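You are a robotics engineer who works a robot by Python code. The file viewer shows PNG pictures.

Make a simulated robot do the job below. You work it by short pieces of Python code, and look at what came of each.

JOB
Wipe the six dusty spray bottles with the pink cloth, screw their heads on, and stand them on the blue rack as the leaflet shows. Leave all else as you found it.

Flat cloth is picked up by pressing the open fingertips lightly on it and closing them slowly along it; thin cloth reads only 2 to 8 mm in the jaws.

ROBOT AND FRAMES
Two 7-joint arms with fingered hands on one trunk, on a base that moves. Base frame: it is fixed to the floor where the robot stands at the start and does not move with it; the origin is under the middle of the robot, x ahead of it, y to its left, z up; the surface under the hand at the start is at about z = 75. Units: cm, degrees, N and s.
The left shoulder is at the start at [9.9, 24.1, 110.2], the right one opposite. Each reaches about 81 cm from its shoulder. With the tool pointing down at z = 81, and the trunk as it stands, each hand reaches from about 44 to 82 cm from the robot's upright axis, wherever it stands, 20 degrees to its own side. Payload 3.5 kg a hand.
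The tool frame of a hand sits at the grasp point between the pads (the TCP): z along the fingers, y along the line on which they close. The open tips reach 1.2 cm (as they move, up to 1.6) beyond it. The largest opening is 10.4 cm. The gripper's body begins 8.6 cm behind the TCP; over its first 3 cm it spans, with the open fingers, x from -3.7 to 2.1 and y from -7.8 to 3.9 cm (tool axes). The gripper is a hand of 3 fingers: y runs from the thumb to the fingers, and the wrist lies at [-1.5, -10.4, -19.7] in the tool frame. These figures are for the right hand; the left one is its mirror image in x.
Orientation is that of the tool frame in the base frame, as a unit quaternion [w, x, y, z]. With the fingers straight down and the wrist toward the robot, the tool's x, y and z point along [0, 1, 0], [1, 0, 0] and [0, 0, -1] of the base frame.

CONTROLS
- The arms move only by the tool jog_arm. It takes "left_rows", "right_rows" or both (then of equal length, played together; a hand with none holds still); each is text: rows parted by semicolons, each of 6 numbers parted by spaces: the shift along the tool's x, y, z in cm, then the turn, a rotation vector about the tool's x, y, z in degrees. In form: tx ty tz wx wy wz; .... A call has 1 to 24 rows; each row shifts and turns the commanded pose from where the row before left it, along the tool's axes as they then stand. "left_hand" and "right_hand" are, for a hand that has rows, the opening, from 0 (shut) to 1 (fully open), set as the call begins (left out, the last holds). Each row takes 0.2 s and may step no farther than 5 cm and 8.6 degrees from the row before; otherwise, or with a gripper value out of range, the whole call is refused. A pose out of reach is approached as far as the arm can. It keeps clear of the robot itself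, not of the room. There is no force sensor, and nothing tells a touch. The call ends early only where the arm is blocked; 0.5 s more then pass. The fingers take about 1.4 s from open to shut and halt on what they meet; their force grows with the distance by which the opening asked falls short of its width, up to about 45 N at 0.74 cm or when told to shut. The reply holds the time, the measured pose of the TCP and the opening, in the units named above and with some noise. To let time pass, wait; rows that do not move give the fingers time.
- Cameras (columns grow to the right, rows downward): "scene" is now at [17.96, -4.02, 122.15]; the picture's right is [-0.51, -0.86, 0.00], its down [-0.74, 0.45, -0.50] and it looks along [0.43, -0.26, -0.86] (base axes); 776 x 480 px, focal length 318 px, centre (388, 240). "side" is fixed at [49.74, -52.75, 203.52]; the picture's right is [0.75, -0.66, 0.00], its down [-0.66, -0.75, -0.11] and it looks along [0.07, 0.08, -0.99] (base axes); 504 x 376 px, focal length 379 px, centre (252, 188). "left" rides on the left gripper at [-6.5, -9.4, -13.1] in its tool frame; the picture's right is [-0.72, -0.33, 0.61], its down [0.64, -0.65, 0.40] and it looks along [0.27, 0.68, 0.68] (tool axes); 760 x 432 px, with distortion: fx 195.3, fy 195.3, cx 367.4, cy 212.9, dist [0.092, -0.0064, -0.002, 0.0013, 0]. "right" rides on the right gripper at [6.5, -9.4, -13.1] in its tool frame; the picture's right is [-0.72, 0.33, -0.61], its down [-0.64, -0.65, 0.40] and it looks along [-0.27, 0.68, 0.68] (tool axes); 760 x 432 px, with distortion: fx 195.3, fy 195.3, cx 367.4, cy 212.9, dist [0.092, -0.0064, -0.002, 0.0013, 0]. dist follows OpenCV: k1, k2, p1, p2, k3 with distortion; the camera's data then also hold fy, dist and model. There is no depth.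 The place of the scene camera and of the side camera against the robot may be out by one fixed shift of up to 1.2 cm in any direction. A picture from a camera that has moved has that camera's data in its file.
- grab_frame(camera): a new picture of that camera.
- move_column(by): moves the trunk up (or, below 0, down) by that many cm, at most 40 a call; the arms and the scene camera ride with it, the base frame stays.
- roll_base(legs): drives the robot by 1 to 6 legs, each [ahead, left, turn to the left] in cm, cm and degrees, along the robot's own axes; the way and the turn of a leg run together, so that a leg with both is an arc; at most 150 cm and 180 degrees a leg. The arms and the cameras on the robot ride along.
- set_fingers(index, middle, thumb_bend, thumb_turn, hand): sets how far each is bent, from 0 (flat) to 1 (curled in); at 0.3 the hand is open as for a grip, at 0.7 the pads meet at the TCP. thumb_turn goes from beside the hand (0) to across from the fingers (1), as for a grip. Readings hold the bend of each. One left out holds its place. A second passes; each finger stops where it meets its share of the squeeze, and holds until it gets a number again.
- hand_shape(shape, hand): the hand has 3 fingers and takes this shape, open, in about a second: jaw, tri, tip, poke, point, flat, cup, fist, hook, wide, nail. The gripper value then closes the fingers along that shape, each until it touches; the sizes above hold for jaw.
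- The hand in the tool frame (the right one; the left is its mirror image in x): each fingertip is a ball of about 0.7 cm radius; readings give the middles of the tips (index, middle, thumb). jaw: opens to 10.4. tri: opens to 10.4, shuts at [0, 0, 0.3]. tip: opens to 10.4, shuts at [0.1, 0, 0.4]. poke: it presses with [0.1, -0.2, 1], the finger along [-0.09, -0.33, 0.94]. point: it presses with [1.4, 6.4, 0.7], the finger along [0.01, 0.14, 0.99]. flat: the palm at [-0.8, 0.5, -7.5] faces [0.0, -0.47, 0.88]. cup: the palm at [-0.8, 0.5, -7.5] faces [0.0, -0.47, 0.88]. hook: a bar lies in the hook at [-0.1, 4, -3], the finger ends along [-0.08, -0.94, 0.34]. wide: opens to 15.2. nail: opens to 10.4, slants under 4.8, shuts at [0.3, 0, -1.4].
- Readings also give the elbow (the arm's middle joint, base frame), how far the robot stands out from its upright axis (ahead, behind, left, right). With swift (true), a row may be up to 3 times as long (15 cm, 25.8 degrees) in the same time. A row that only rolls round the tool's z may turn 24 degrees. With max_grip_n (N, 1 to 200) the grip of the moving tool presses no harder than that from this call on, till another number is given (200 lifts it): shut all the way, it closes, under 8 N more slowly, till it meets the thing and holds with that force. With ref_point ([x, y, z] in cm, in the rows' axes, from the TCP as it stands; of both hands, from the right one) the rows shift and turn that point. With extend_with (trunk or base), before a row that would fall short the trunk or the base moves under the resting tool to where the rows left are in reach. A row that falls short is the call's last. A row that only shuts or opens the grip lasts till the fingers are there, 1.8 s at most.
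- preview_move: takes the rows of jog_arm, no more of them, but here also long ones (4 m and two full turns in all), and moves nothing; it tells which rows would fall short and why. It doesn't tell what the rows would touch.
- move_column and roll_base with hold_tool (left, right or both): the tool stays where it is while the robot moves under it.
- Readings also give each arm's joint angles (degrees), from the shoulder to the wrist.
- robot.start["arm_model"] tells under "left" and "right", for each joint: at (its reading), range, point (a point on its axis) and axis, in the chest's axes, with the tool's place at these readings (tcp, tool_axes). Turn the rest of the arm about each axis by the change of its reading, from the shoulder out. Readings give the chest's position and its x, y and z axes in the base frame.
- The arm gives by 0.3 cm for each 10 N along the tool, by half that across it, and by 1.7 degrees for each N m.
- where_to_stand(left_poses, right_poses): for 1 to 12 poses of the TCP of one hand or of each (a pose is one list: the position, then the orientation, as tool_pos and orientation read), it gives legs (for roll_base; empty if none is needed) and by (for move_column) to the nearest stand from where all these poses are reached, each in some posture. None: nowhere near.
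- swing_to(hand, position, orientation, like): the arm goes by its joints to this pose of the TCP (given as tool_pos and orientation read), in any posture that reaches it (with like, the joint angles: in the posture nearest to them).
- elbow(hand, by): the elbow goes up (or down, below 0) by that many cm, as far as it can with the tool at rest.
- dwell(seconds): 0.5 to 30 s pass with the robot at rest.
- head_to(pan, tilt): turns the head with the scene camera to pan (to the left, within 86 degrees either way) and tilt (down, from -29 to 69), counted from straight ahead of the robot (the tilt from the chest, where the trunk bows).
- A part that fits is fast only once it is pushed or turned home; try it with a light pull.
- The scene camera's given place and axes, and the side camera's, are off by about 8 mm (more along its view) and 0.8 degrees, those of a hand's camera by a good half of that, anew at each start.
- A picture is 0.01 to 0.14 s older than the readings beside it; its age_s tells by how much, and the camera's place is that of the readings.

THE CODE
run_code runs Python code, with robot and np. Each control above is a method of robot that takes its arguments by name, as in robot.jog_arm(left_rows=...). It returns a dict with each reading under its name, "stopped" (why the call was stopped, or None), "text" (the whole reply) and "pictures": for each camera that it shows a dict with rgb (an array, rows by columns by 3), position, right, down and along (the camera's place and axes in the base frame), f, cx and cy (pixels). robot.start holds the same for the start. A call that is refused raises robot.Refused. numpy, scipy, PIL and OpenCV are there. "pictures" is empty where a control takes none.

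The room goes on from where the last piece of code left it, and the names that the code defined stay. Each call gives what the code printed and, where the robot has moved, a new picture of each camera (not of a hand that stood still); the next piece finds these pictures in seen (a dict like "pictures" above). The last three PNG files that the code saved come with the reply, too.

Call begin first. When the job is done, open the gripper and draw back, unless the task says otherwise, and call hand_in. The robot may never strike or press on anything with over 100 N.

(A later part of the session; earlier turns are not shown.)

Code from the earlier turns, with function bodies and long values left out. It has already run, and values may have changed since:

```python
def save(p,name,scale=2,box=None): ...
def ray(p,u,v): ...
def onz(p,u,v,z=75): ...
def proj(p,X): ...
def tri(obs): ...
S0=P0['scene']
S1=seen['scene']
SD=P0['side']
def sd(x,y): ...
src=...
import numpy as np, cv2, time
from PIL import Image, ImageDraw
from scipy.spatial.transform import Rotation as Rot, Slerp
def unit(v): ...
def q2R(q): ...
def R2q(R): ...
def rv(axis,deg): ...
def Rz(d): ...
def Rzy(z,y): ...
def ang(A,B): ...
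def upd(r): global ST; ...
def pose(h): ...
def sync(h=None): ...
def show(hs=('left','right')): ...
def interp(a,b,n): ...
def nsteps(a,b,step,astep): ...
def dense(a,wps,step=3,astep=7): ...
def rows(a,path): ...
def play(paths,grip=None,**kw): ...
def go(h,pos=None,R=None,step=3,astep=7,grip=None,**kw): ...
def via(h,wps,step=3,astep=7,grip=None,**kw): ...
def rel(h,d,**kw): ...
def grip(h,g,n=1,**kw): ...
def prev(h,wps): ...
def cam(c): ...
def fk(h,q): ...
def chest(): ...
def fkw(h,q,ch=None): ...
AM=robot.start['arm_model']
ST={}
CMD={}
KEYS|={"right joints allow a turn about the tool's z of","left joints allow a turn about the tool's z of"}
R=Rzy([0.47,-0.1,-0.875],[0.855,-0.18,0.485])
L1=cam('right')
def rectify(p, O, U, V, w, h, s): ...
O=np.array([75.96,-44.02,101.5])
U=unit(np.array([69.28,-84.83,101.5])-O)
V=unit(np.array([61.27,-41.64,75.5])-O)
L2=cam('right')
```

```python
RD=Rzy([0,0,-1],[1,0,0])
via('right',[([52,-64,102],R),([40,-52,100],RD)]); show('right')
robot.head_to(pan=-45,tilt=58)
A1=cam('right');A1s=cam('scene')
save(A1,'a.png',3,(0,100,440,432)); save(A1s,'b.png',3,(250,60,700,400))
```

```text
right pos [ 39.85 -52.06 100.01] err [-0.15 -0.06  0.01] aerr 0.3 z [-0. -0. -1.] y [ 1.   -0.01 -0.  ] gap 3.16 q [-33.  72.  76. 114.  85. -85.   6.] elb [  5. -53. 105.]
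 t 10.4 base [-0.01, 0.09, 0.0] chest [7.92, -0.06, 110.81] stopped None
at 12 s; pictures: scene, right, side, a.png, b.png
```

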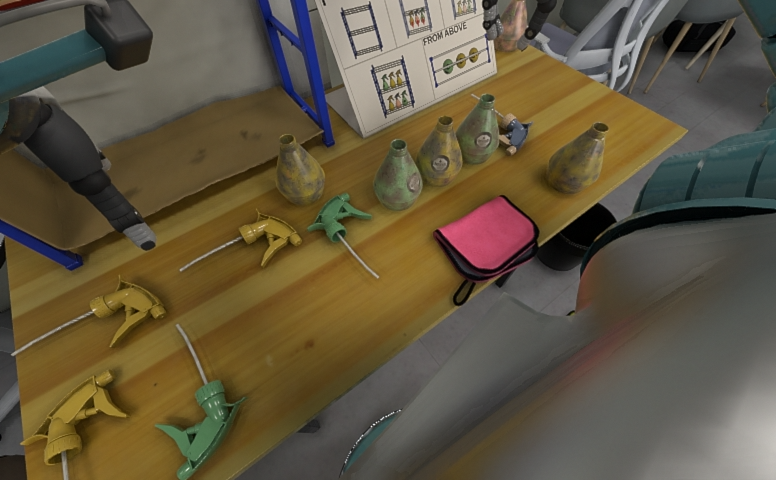

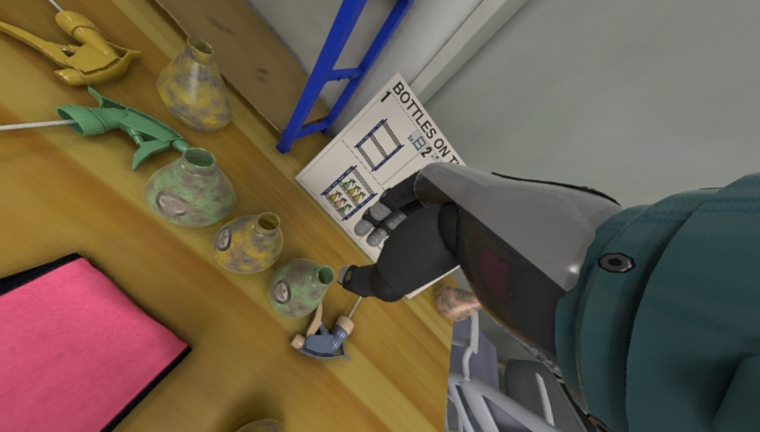

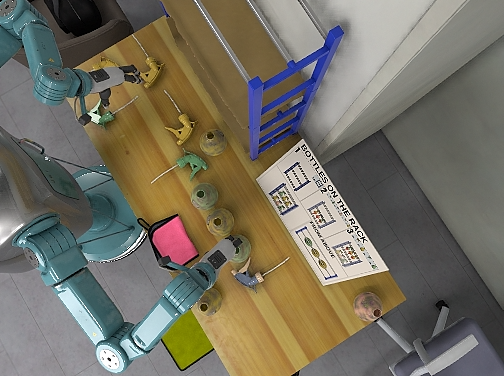

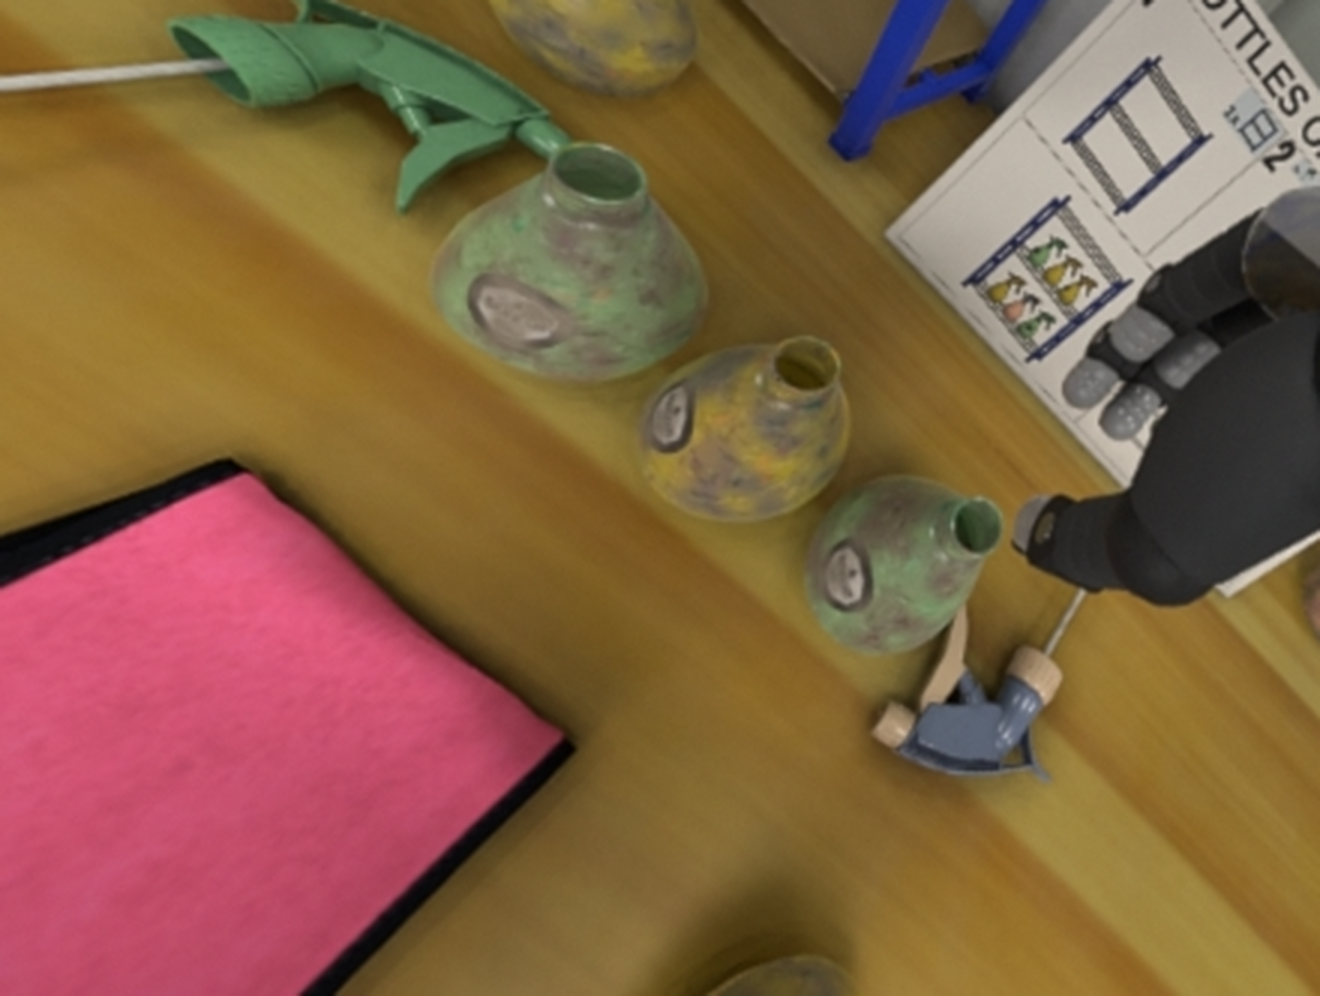

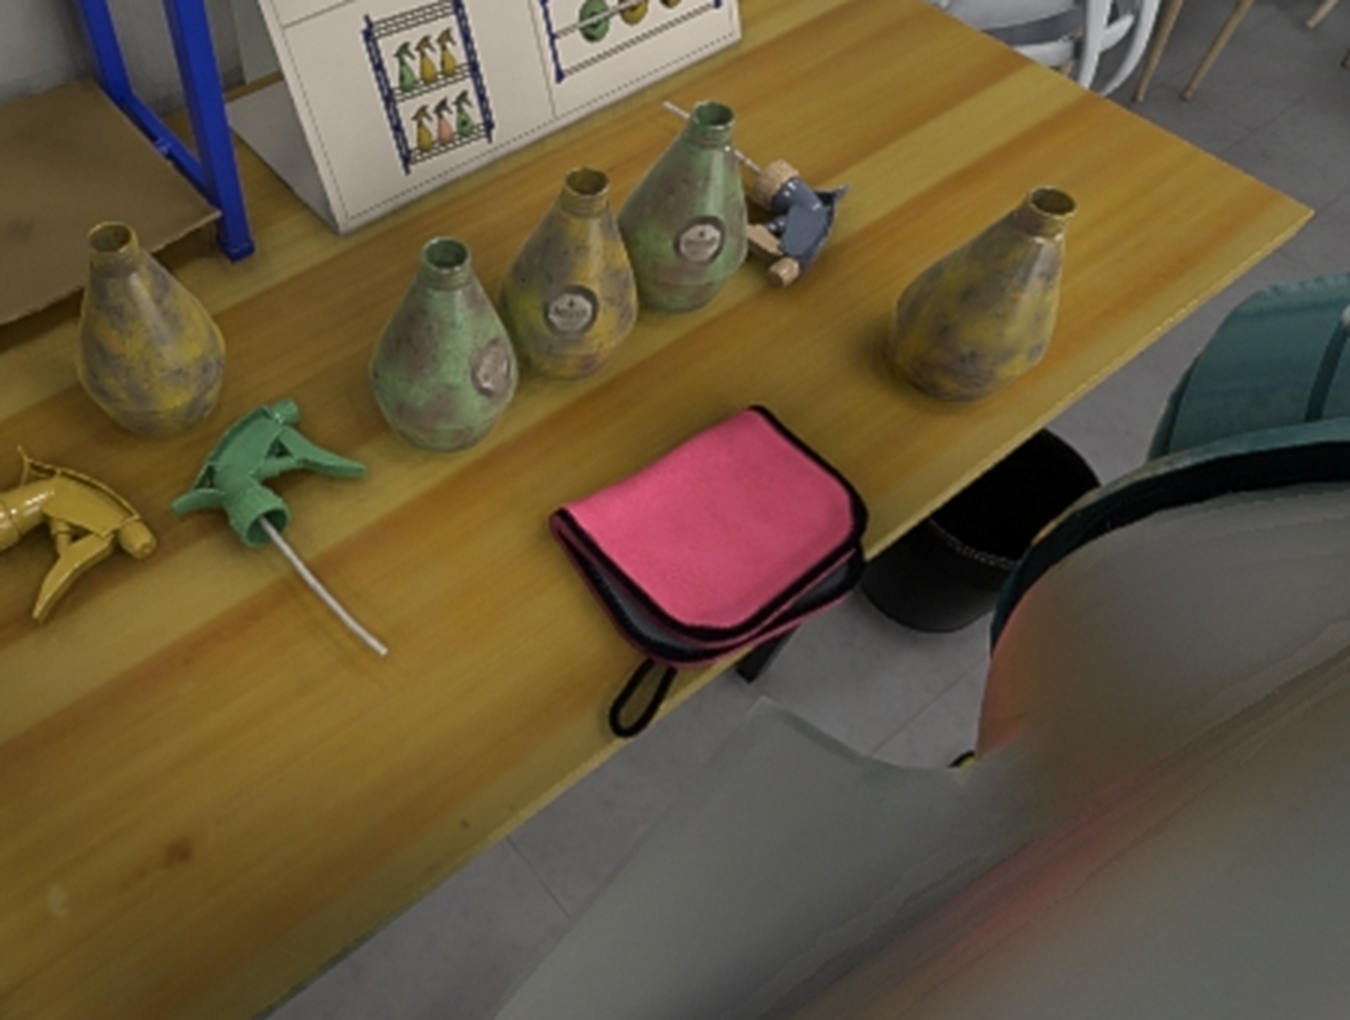

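```python
ims=[]
VS=[]
for pan,tilt in [(-80,50),(-5,10),(60,45)]:
    robot.head_to(pan=pan,tilt=tilt); p=cam('scene'); VS.append(p)
for p,n in zip(VS,'abc'): save(p,n+'.png',1.5)
for uv in [(155,329),(188,305),(183,370),(213,350)]: print(onz(SD,*uv,z=0))
print(onz(A1s,565,255,0),onz(A1s,505,283,0),onz(S0,325,393,0))
```

```text
[-22.17 -58.37   0.  ]
[ -1.46 -60.4    0.  ]
[-24.36 -83.52   0.  ]
[ -6.36 -86.18   0.  ]
[  10.19 -109.59    0.  ] [ 21.28 -79.53   0.  ] [37.43  9.77  0.  ]
at 17 s; pictures: scene, side, a.png, b.png, c.png
```

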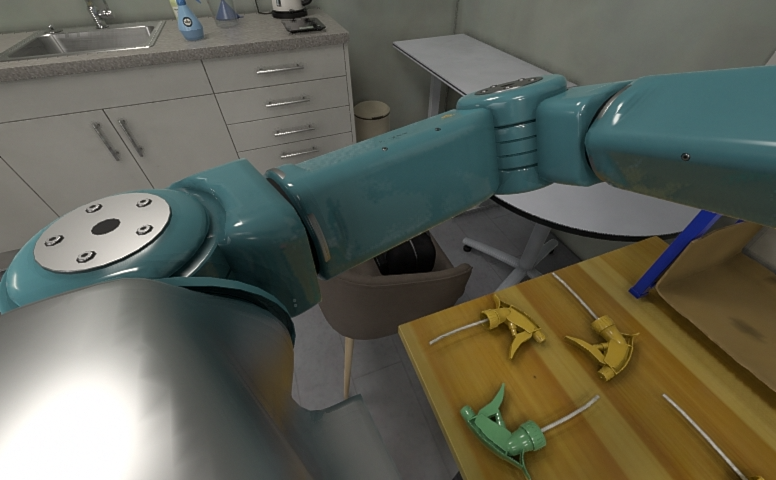

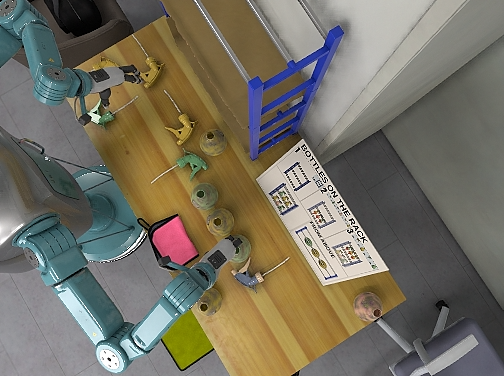

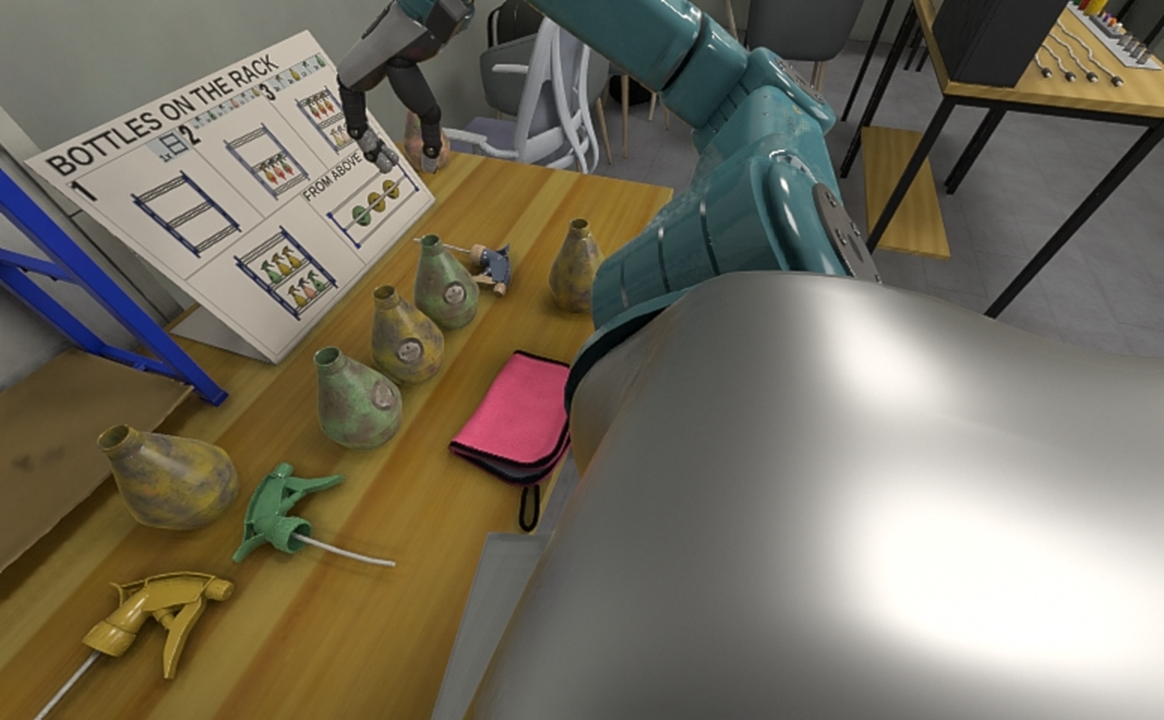

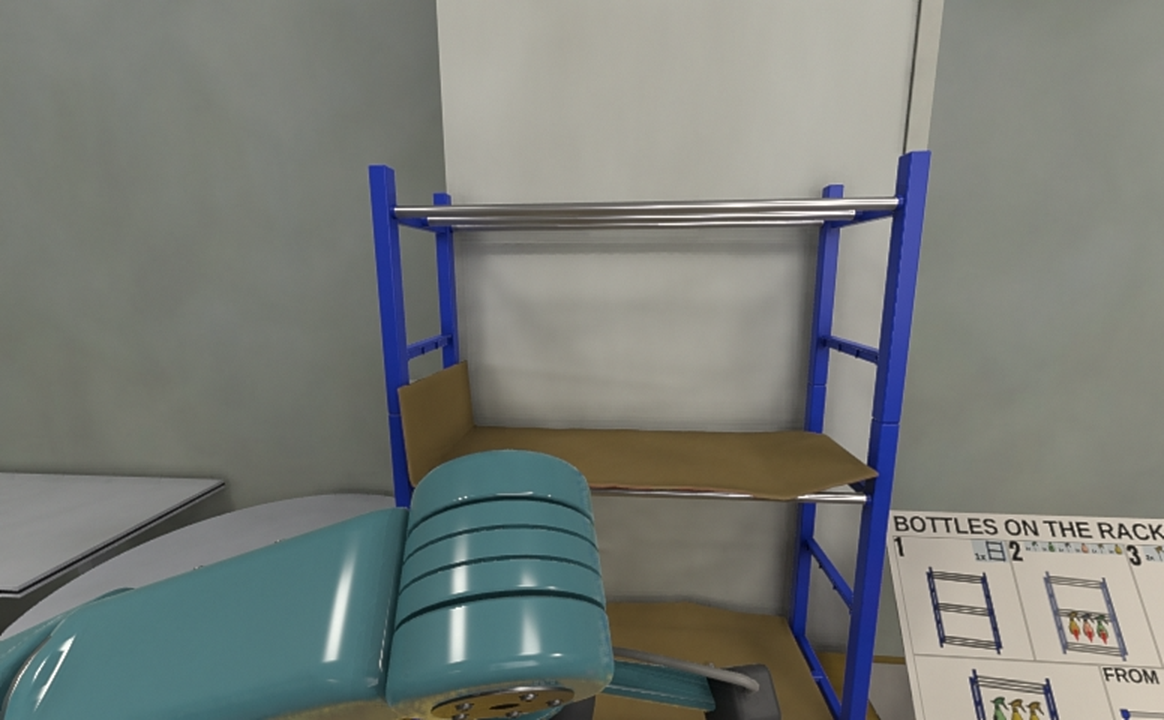

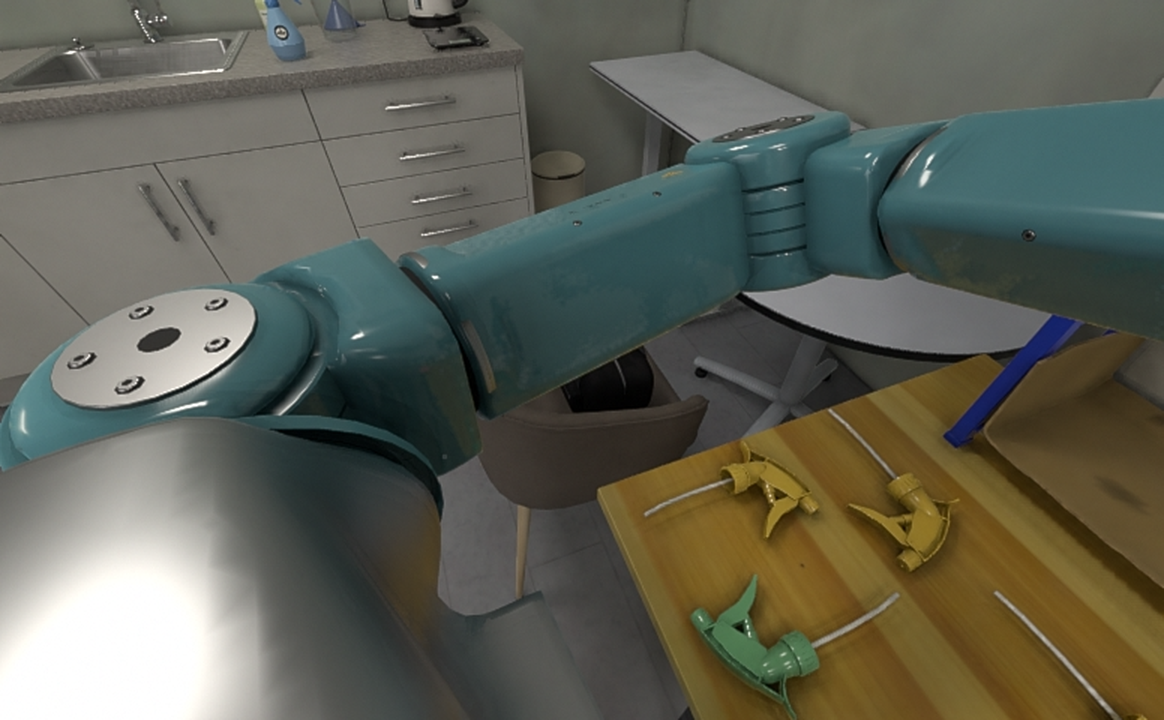

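```python
r=upd(robot.move_column(by=12)); sync(); show(); print(ST['chest axes'],ST['stands out'],ST['trunk travel left (down, up)'])
R=Rz(-70)@RD
print(prev('right',[([15,-65,105],R)]))
go('right',[15,-65,105],R); show('right')
F1=cam('right')
robot.head_to(pan=-60,tilt=62); F2=cam('scene')
save(F1,'a.png',2)
```

```text
left pos [ 47.25  -0.79 113.85] err [0. 0. 0.] aerr 0.0 z [-0.  0. -1.] y [ 1.  0. -0.] gap 10.35 q [  91.    7.  -62.  104.   49. -115.   76.] elb [ 36.  25. 120.]
right pos [ 40.02 -52.24 111.96] err [0. 0. 0.] aerr 0.0 z [-0.  0. -1.] y [ 1. -0. -0.] gap 3.16 q [ -3.  74.  45. 107.  78. -90.   6.] elb [  7. -54. 115.]
 t 18.8 base [0.0, 0.09, 0.0] chest [4.25, 0.01, 122.36] stopped None
[[0.9934, 0.0, -0.1145], [0.0, 1.0, 0.0001], [0.1145, -0.0001, 0.9934]] [55.0, 24.0, 31.8, 60.7] [-32.0, 43.4]
every row is in reach
right fingertips at the last pose, as now bent (base frame): [[16.3, -66.9, 104.7], [14.7, -67.5, 104.7], [14.1, -62.8, 104.8]]
right pos [ 14.8  -65.14 104.96] err [-0.2  -0.14 -0.04] aerr 0.5 z [ 0.01 -0.   -1.  ] y [ 0.34 -0.94  0.01] gap 3.16 q [ -39.   39.   88.  125.   46. -102.   35.] elb [ -9. -45. 107.]
 t 21.3 base [-0.01, 0.09, 0.0] chest [4.07, 0.05, 122.77] stopped None
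at 24 s; pictures: scene, right, left, side, a.png
```

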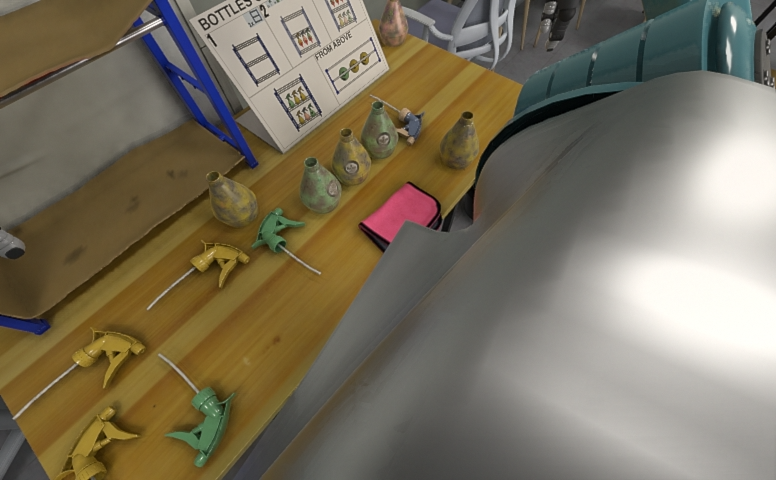

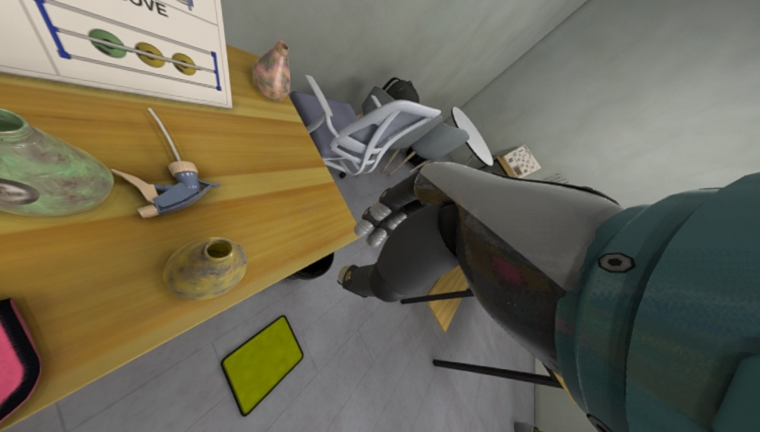

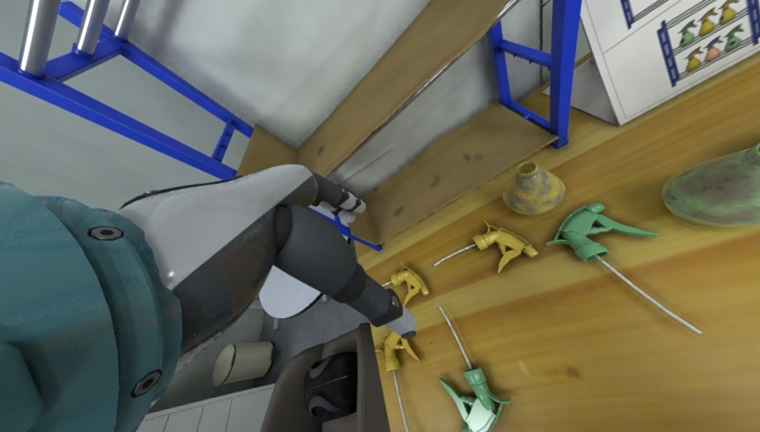

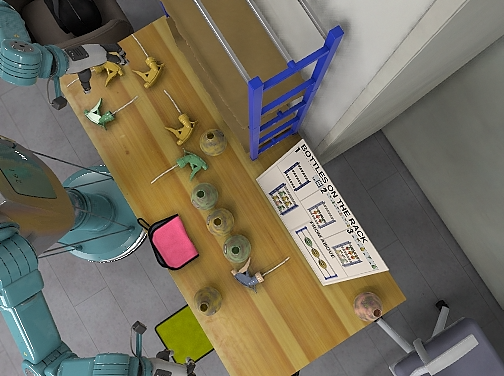

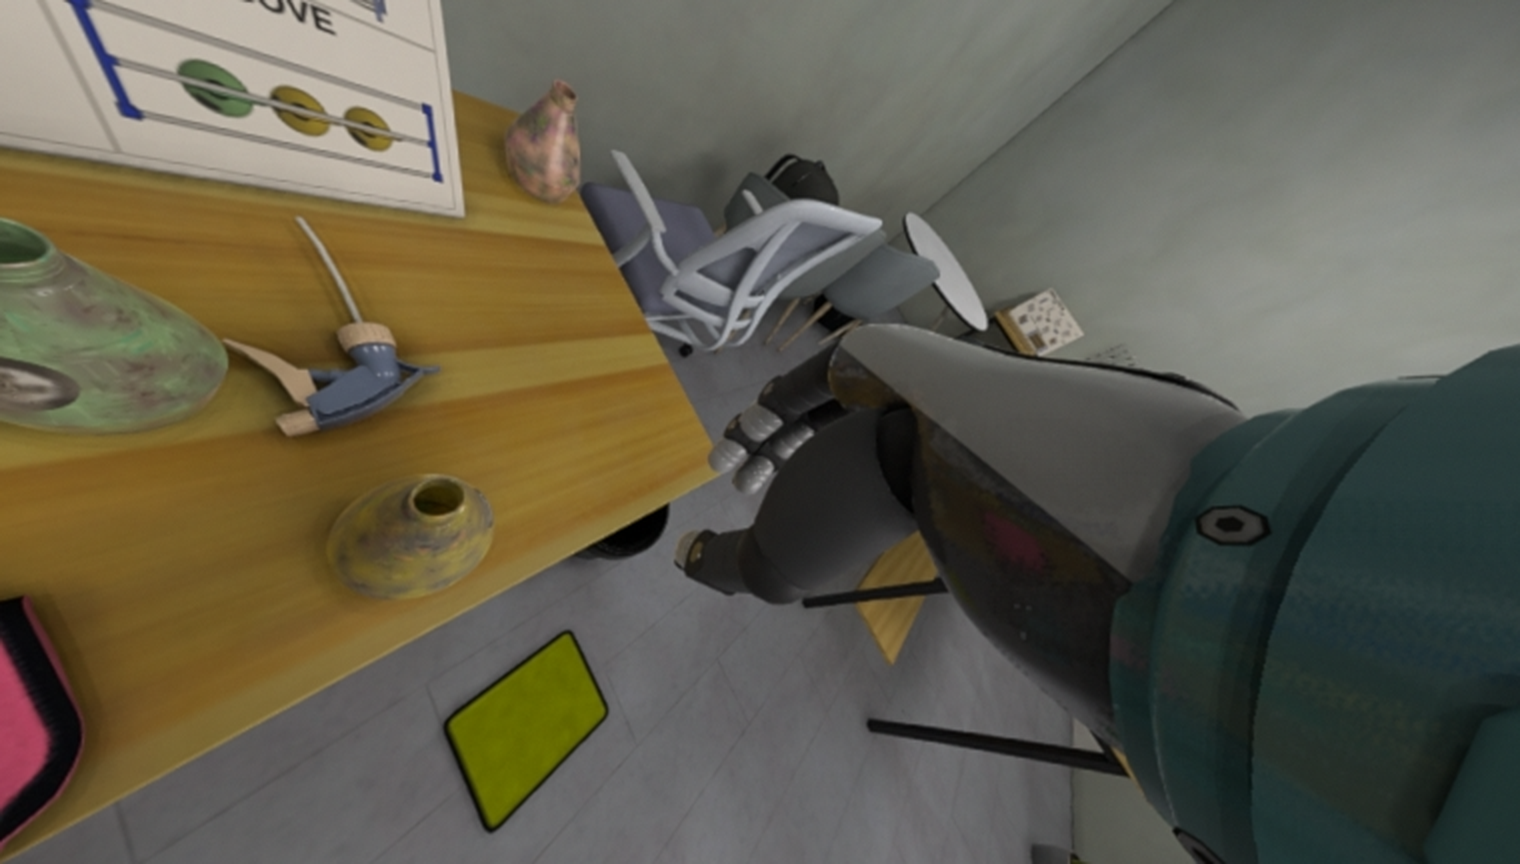

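```python
print(tri([(F1,222,362),(SD,188,305)]),tri([(F1,244,415),(SD,155,329)]),tri([(F1,303,355),(SD,183,370)]))
go('right',[40,-40,108],RD); go('left',[45,15,110],RD); show()
for b in (8,8):
    r=upd(robot.move_column(by=b)); sync(); print(ST['chest position'],ST['chest axes'],ST['stands out'])
def drive_to(x,y,hd,**kw):
    bx,by,bh=ST['robot x, y, heading']
    d=Rz(-bh)@np.array([x-bx,y-by,0])
    legs=[]
    if np.hypot(*d[:2])>0.3: legs.append([float(d[0]),float(d[1]),0])
    if abs(hd-bh)>0.3: legs.append([0,0,float(hd-bh)])
    if not legs: return
    r=upd(robot.roll_base(legs=legs,**kw)); sync(); print('base',ST['robot x, y, heading'],r['stopped'])
drive_to(-12,-22,-8); show()
robot.head_to(pan=0,tilt=55)
```

```text
(array([  2.  , -59.81,  13.7 ]), array([0.08, 0.08])) (array([-11.23, -57.19,  30.78]), array([0.33, 0.33])) (array([-24.27, -83.49,   0.11]), array([0.05, 0.05]))
left pos [ 44.78  14.98 110.  ] err [-0.22 -0.02  0.  ] aerr 0.3 z [ 0.01  0.   -1.  ] y [1.   0.   0.01] gap 10.35 q [ 94.  44. -72. 129.  62. -98.  78.] elb [ 29.  43. 123.]
right pos [ 39.88 -39.95 107.86] err [-0.12  0.05 -0.14] aerr 0.4 z [ 0.01 -0.   -1.  ] y [1.   0.   0.01] gap 3.16 q [-31.  80.  53. 131.  73. -75.  34.] elb [  5. -54. 120.]
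 t 28.1 base [-0.01, 0.09, 0.0] chest [3.92, -0.06, 122.88] stopped None
[2.24, -0.01, 130.46] [[0.9981, 0.0, -0.0621], [0.0, 1.0, 0.0001], [0.0621, -0.0001, 0.9981]] [52.7, 24.0, 47.7, 60.9]
[1.06, -0.03, 138.49] [[0.9996, 0.0, -0.0289], [0.0, 1.0, 0.0], [0.0289, 0.0, 0.9996]] [52.7, 24.0, 44.9, 60.7]
base [-11.95, -22.65, -7.9] None
left pos [ 34.91 -14.11 126.04] err [0. 0. 0.] aerr 0.0 z [ 0.01 -0.   -1.  ] y [ 0.99 -0.14  0.01] gap 10.35 q [  65.   30.  -43.  122.   44. -115.   58.] elb [ 21.  11. 128.]
right pos [ 22.22 -67.77 124.06] err [0. 0. 0.] aerr 0.0 z [ 0. -0. -1.] y [ 0.99 -0.13  0.  ] gap 3.16 q [ 10.  78.  11. 125.  70. -82.  32.] elb [-13. -77. 133.]
 t 33.9 base [-11.95, -22.65, -7.9] chest [-10.68, -22.95, 138.54] stopped None
at 36 s; pictures: scene, right, left, side
```

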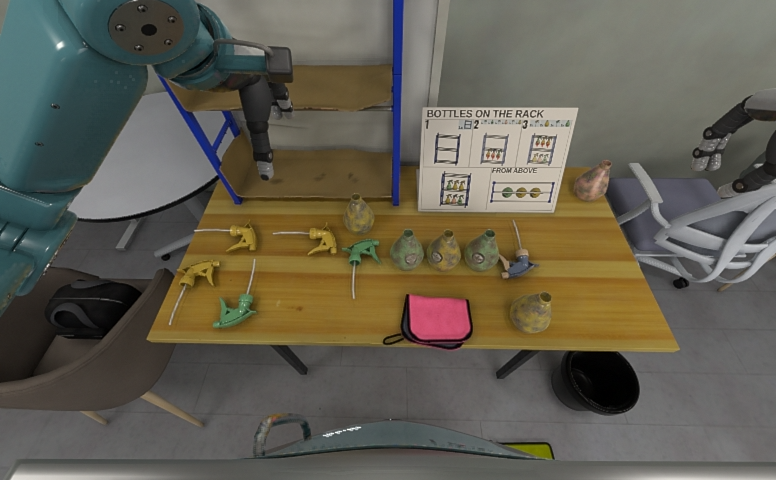

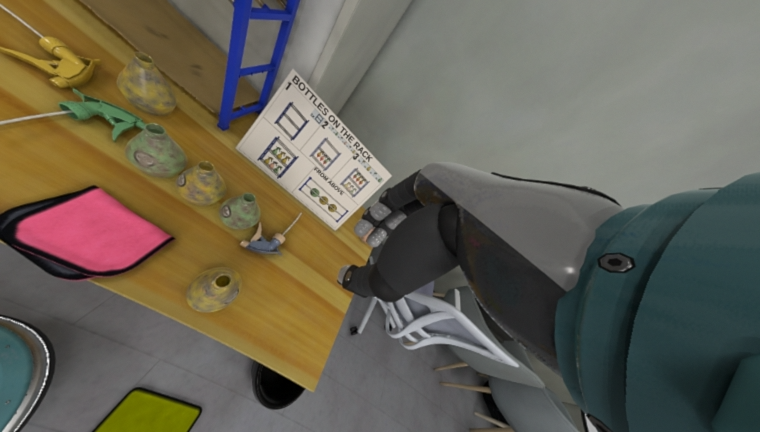

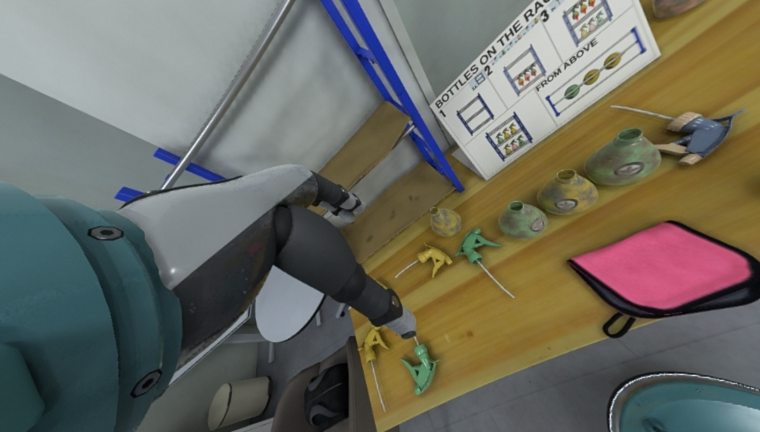

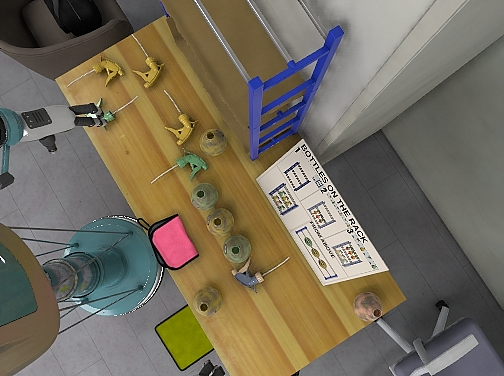

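```python
VIEWS=[('scene',S0),('scene',S1),('scene',A1s),('scene',VS[0]),('scene',VS[1]),('scene',F2),('scene',seen['scene']),('side',SD),
       ('right',L1),('right',L2),('right',A1),('right',F1),('right',seen['right']),('left',seen['left'])]
OV0=seen['scene']
RT=Rz(-8)@RD
def tilt(yaw,pitch,roll=0): # fingers down, pitched forward by pitch, yawed
    return Rz(yaw)@rv([0,1,0],-pitch)@RD@rv([0,0,1],roll)
for pos,R in [([36,-66,104],tilt(-20,20)),([40,-75,104],tilt(-50,10)),([42,-58,106],tilt(-40,45)),([36,-72,103],tilt(0,35,-35)),([40,-66,106],tilt(-25,20,35))]:
    ok=go('right',pos,R); show('right'); robot.dwell(seconds=0.5); VIEWS.append(('right',cam('right')))
go('right',[22,-72,112],tilt(-20,0))
for pos,R in [([40,-30,108],tilt(-20,15)),([42,-38,106],tilt(-10,35)),([38,-42,104],tilt(-40,30)),([40,-34,106],tilt(-20,30,30)),([42,-36,106],tilt(-35,30,-35))]:
    ok=go('left',pos,R); show('left'); robot.dwell(seconds=0.5); VIEWS.append(('left',cam('left')))
go('left',[40,5,110],RT)
for pan,t in [(-25,35),(20,60),(-50,50),(0,25)]:
    robot.head_to(pan=pan,tilt=t); robot.dwell(seconds=0.5); VIEWS.append(('scene',cam('scene')))
robot.head_to(pan=0,tilt=55)
def sheet(ims,cols,name):
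    h=max(i.shape[0] for i in ims); w=max(i.shape[1] for i in ims); n=int(np.ceil(len(ims)/cols))
    S=np.zeros((h*n,w*cols,3),np.uint8)
    for k,i in enumerate(ims): S[(k//cols)*h:(k//cols)*h+i.shape[0],(k%cols)*w:(k%cols)*w+i.shape[1]]=i
    Image.fromarray(S).save(name)
V=unit(V-U*(V@U))
sheet([rectify(p,O-2*U-2*V,U,V,46,34,6) for c,p in VIEWS],6,'a.png')
```

```text
right pos [ 36.06 -66.04 103.89] err [ 0.06 -0.04 -0.11] aerr 0.2 z [ 0.32 -0.12 -0.94] y [ 0.88 -0.32  0.34] gap 3.16 q [ 14.  42. -19. 104.   7. -54.  46.] elb [ -8. -67. 117.]
 t 37.8 base [-11.95, -22.65, -7.9] chest [-10.66, -22.9, 138.54] stopped None
right pos [ 39.89 -75.33 103.98] err [-0.11 -0.33 -0.02] aerr 0.4 z [ 0.11 -0.13 -0.99] y [ 0.63 -0.76  0.17] gap 3.16 q [ 35.  31. -17.  77.   0. -72.  52.] elb [  3. -64. 118.]
 t 39.7 base [-11.95, -22.65, -7.9] chest [-10.65, -22.92, 138.54] stopped None
right pos [ 42.24 -57.96 106.09] err [0.24 0.04 0.09] aerr 0.2 z [ 0.54 -0.45 -0.71] y [ 0.54 -0.45  0.71] gap 3.16 q [ 23.  19. -37.  90. -52. -68.  80.] elb [ -1. -56. 112.]
 t 41.8 base [-11.95, -22.65, -7.9] chest [-10.63, -22.78, 138.64] stopped None
right pos [ 36.05 -72.12 103.01] err [ 0.05 -0.12  0.01] aerr 0.3 z [ 0.58 -0.   -0.82] y [0.67 0.57 0.47] gap 3.16 q [ 24.  60. -36.  72. -37.  28.  72.] elb [ -8. -73. 124.]
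 t 44.9 base [-11.95, -22.65, -7.9] chest [-10.63, -22.8, 138.62] stopped None
right pos [ 40.04 -65.86 106.12] err [0.04 0.14 0.12] aerr 0.5 z [ 0.31 -0.15 -0.94] y [ 0.45 -0.85  0.28] gap 3.16 q [ 48.  43. -59.  92.   5. -84. 101.] elb [  3. -68. 123.]
 t 48.5 base [-11.95, -22.65, -7.9] chest [-10.72, -22.86, 138.65] stopped None
left pos [ 39.94 -29.91 107.83] err [-0.06  0.09 -0.17] aerr 0.1 z [ 0.24 -0.09 -0.97] y [ 0.91 -0.33  0.26] gap 10.35 q [ 54.  17. -71.  99.   9. -74.  63.] elb [ 19.   4. 121.]
 t 53.2 base [-11.95, -22.65, -7.9] chest [-10.71, -22.95, 138.39] stopped None
left pos [ 42.18 -38.11 105.86] err [ 0.18 -0.11 -0.14] aerr 0.2 z [ 0.56 -0.1  -0.82] y [ 0.81 -0.14  0.57] gap 10.35 q [ 48.  -2. -78.  75. -26. -71.  84.] elb [ 16.  -6. 118.]
 t 54.9 base [-11.95, -22.65, -7.9] chest [-10.73, -22.93, 138.56] stopped None
left pos [ 38.02 -42.05 103.94] err [ 0.02 -0.05 -0.06] aerr 0.2 z [ 0.38 -0.32 -0.86] y [ 0.66 -0.56  0.5 ] gap 10.35 q [ 53.   7. -84.  82.  -9. -44.  72.] elb [ 18.  -2. 120.]
 t 56.9 base [-11.95, -22.65, -7.9] chest [-10.66, -22.84, 138.36] stopped None
left pos [ 40.09 -33.77 105.84] err [ 0.09  0.23 -0.16] aerr 0.3 z [ 0.47 -0.17 -0.87] y [ 0.54 -0.72  0.43] gap 10.35 q [ 62.  20. -90.  94.  -0. -46.  59.] elb [ 21.   5. 124.]
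 t 58.4 base [-11.95, -22.65, -7.9] chest [-10.68, -22.81, 138.5] stopped None
left pos [ 42.02 -36.   105.81] err [ 0.02  0.   -0.19] aerr 0.4 z [ 0.4  -0.28 -0.87] y [0.91 0.06 0.4 ] gap 10.35 q [ 47.   4. -72.  84. -15. -71.  92.] elb [ 17.  -3. 118.]
 t 60.9 base [-11.95, -22.65, -7.9] chest [-10.72, -22.86, 138.49] stopped None
at 74 s; pictures: scene, right, left, side, a.png
```

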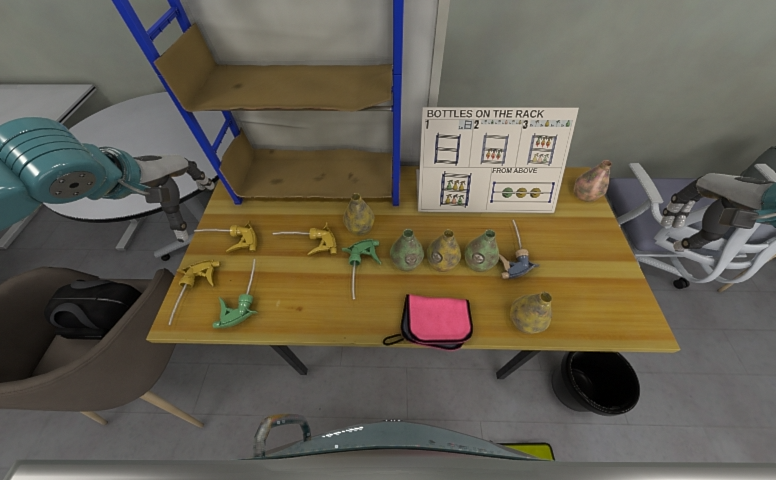

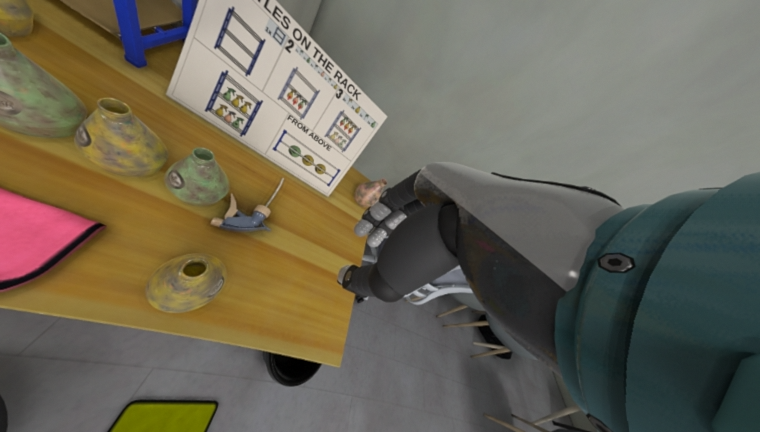

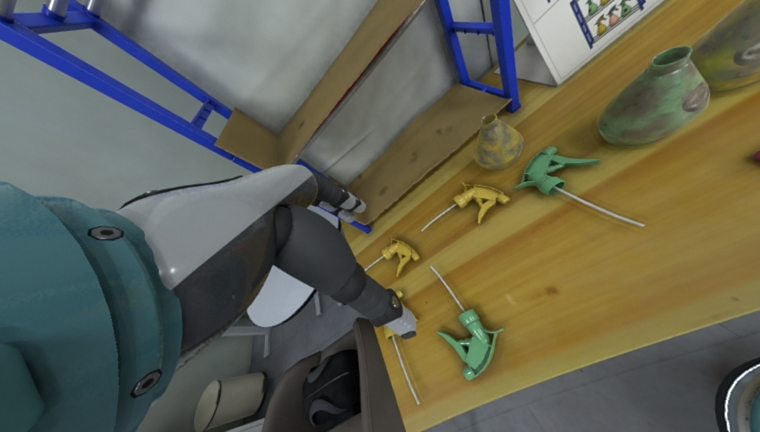

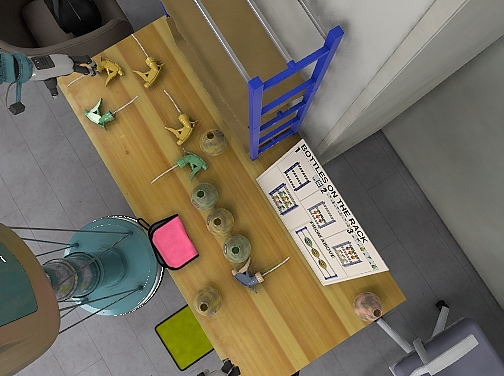

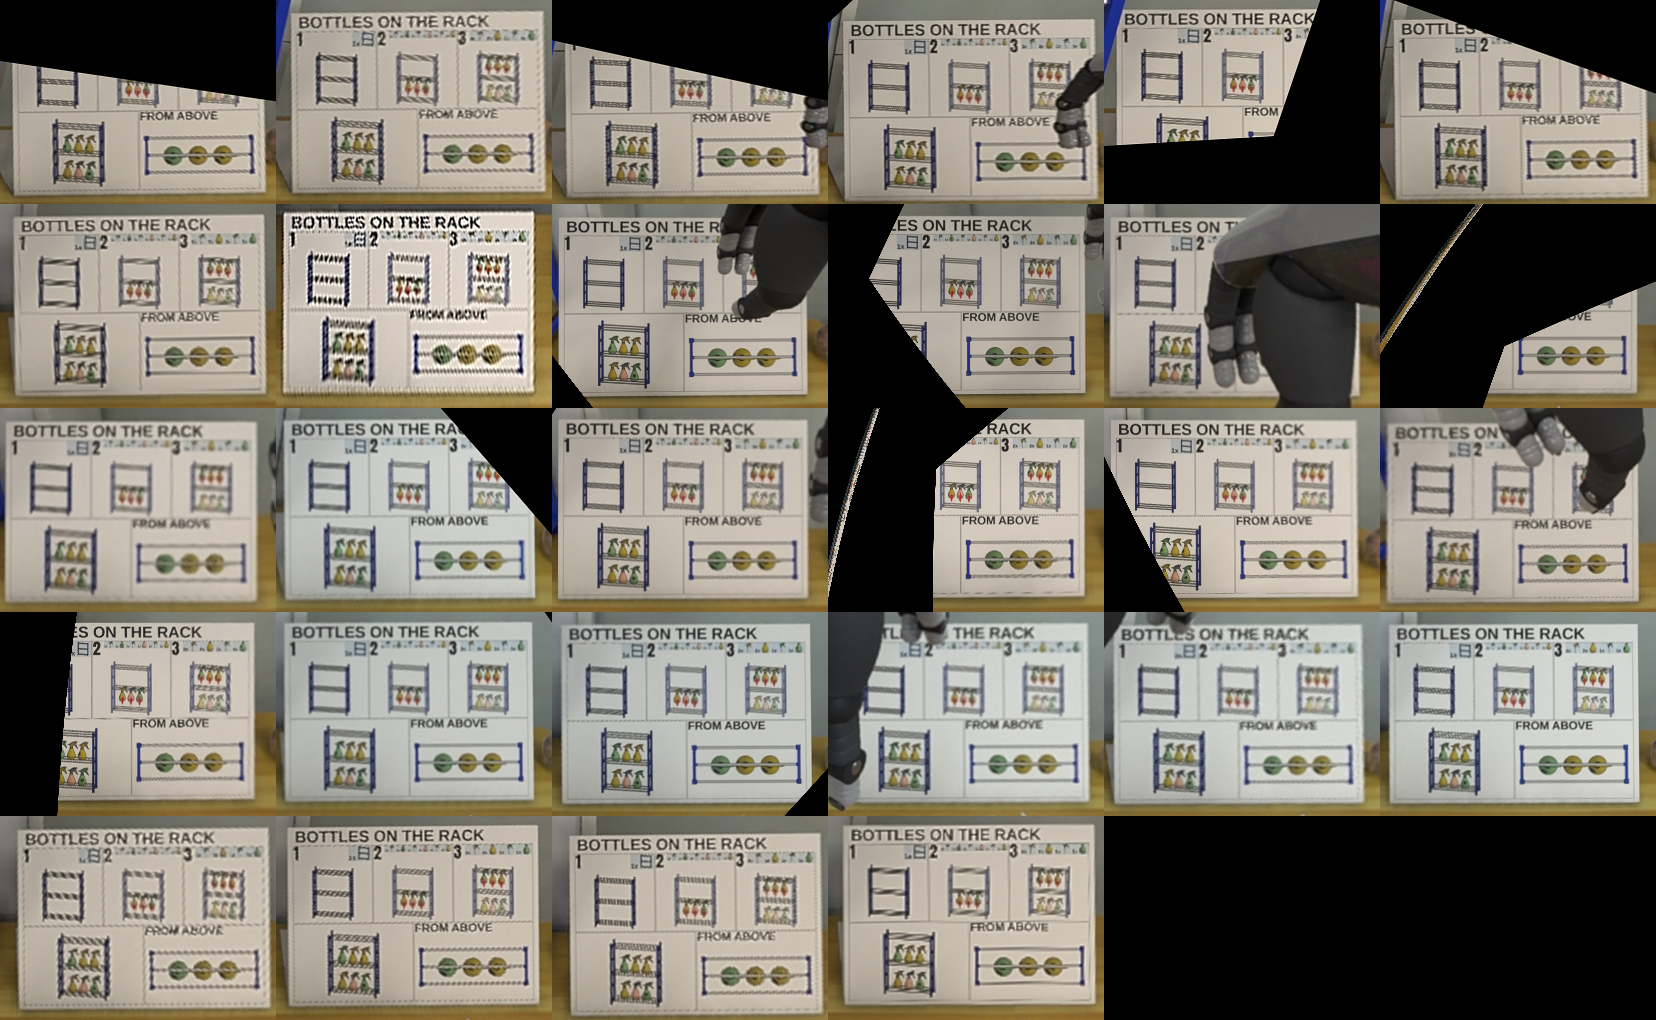

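```python
from scipy.optimize import least_squares
s=12; O2=O-4*U-4*V
def prep(p):
    im=rectify(p,O2,U,V,50,38,s); g=cv2.cvtColor(im,cv2.COLOR_RGB2GRAY).astype(np.float32)
    return cv2.GaussianBlur(g,(0,0),2.5)
G=[prep(p) for c,p in VIEWS]
ref=G[23]
# patch centres from the 6 px/cm sheet (cell origin 1380,612)
pc=[(1412,640),(1460,636),(1520,634),(1560,634),(1440,688),(1512,700),(1592,678),(1592,698),(1455,748),(1455,778),(1538,727),(1575,727),(1530,762),(1553,762),(1597,762),(1622,762),(1478,651),(1558,651)]
pc=[np.array([(x-1380)/6+2,(y-612)/6+2]) for x,y in pc]
OBS=[]
hw=int(2.6*s); sw=int(2.8*s)
for j,c in enumerate(pc):
    x,y=np.round(c*s).astype(int); T=ref[y-hw:y+hw+1,x-hw:x+hw+1]
    for i,g in enumerate(G):
        y0=max(0,y-hw-sw);x0=max(0,x-hw-sw)
        W=g[y0:y+hw+sw+1,x0:x+hw+sw+1]
        M=cv2.matchTemplate(W,T,cv2.TM_CCOEFF_NORMED); _,mx,_,(a,b)=cv2.minMaxLoc(M)
        if mx<0.88 or a in(0,M.shape[1]-1) or b in (0,M.shape[0]-1): continue
        da=(M[b,a-1]-M[b,a+1])/(2*(M[b,a-1]-2*mx+M[b,a+1])); db=(M[b-1,a]-M[b+1,a])/(2*(M[b-1,a]-2*mx+M[b+1,a]))
        X=O2+U*(x0+a+da+hw)/s+V*(y0+b+db+hw)/s
        OBS.append((i,j,proj(VIEWS[i][1],X)))
print(len(OBS),np.bincount([o[0] for o in OBS]))
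X0=np.array([O2+U*c[0]+V*c[1] for c in pc])
CAMS=['scene','side','left','right']
def corr(p,d,e=None):
    q=dict(p); A=np.stack([p['right'],p['down'],p['along']],1).astype(float)
    u,_,vt=np.linalg.svd(A); A=u@vt
    q['position']=np.array(p['position'])+A@d[:3]; A=A@Rot.from_rotvec(np.radians(d[3:6])).as_matrix()
    if e is not None:
        q['position']=q['position']+e[:3]; A=Rot.from_rotvec(np.radians(e[3:6])).as_matrix()@A
    q['right'],q['down'],q['along']=A.T
    return q
def BA(OBS,X0):
    nv=len(VIEWS); npt=len(X0)
    oi=np.array([o[0] for o in OBS]);oj=np.array([o[1] for o in OBS]);ou=np.array([o[2] for o in OBS])
    def res(x):
        D=x[:24].reshape(4,6); sh=x[24:27]; E=x[27:27+6*nv].reshape(nv,6); X=x[27+6*nv:].reshape(-1,3)
        r=np.zeros((len(OBS),2))
        for i,(c,p) in enumerate(VIEWS):
            m=oi==i
            if not m.any(): continue
            e=E[i].copy()
            if c=='scene': e[:3]+=sh
            r[m]=proj(corr(p,D[CAMS.index(c)],e),X[oj[m]])-ou[m]
        return np.concatenate([r.ravel()/0.35,(D/np.array([[.8]*6,[1.]*6,[.4]*6,[.4]*6])).ravel(),sh/0.6,(E/np.array([.05]*3+[.08]*3)).ravel()])
    x=np.concatenate([np.zeros(27+6*nv),X0.ravel()])
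    o=least_squares(res,x,loss='soft_l1',max_nfev=25)
    x=o.x; r=o.fun[:2*len(OBS)].reshape(-1,2)*0.35
    return x[:24].reshape(4,6),x[24:27],x[27:27+6*nv].reshape(nv,6),x[27+6*nv:].reshape(-1,3),r
t=time.time(); D,SH,E,XF,r=BA(OBS,X0); print(time.time()-t)
print(D,SH,np.sqrt((r**2).mean())); print(E); print(XF-X0)
```

```text
432 [11 18 13 16 13 14 18 18 13 15  6 10 18 15 18 15 17 13 13 18 18 15 17 18 18 18 18 18]
16.815387725830078
[[-0.01  0.   -0.   -0.   -0.01  0.  ]
 [-0.    0.    0.   -0.   -0.    0.  ]
 [-0.    0.    0.   -0.    0.    0.  ]
 [-0.01 -0.01 -0.17  0.11 -0.14 -0.  ]] [ 0.  0. -0.] 37.06958016152144
[[ 0.    0.    0.   -0.   -0.    0.  ]
 [ 0.    0.   -0.    0.    0.    0.  ]
 [ 0.    0.    0.   -0.   -0.    0.  ]
 [ 0.    0.    0.   -0.   -0.    0.  ]
 [ 0.    0.   -0.    0.    0.    0.  ]
 [ 0.   -0.    0.   -0.   -0.    0.  ]
 [ 0.    0.   -0.    0.    0.    0.  ]
 [-0.   -0.   -0.   -0.    0.   -0.  ]
 [-0.   -0.   -0.   -0.    0.   -0.  ]
 [ 0.   -0.   -0.   -0.   -0.   -0.  ]
 [-0.   -0.    0.   -0.    0.   -0.  ]
 [ 0.02  0.14  0.12  0.06 -0.12  0.13]
 [-0.   -0.   -0.   -0.    0.   -0.  ]
 [-0.   -0.    0.   -0.    0.   -0.  ]
 [-0.   -0.   -0.   -0.    0.   -0.  ]
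 [-0.   -0.   -0.   -0.    0.   -0.  ]
 [-0.   -0.   -0.   -0.    0.   -0.  ]
 [ 0.   -0.    0.   -0.   -0.   -0.  ]
 [-0.   -0.   -0.   -0.    0.   -0.  ]
 [-0.   -0.   -0.    0.    0.   -0.  ]
 [ 0.    0.   -0.    0.   -0.    0.  ]
 [ 0.    0.   -0.    0.   -0.    0.  ]
 [ 0.    0.    0.   -0.   -0.    0.  ]
 [-0.   -0.   -0.   -0.    0.   -0.  ]
 [ 0.    0.   -0.    0.    0.    0.  ]
 [-0.    0.   -0.    0.    0.    0.  ]
 [ 0.    0.    0.   -0.   -0.    0.  ]
 [-0.    0.   -0.    0.    0.    0.  ]]
[[-0.02 -0.13 -0.12]
 [-0.   -0.   -0.  ]
 [ 0.    0.    0.  ]
 [ 0.    0.    0.  ]
 [-0.    0.   -0.  ]
 [ 0.    0.    0.  ]
 [ 0.   -0.    0.  ]
 [ 0.    0.    0.  ]
 [-0.   -0.   -0.  ]
 [-0.    0.    0.  ]
 [ 0.    0.    0.  ]
 [-0.    0.    0.  ]
 [ 0.    0.    0.  ]
 [ 0.    0.    0.  ]
 [ 0.    0.    0.  ]
 [ 0.    0.    0.  ]
 [ 0.    0.    0.  ]
 [ 0.    0.    0.  ]]
at 74 s; pictures: none, as the robot has not moved
```

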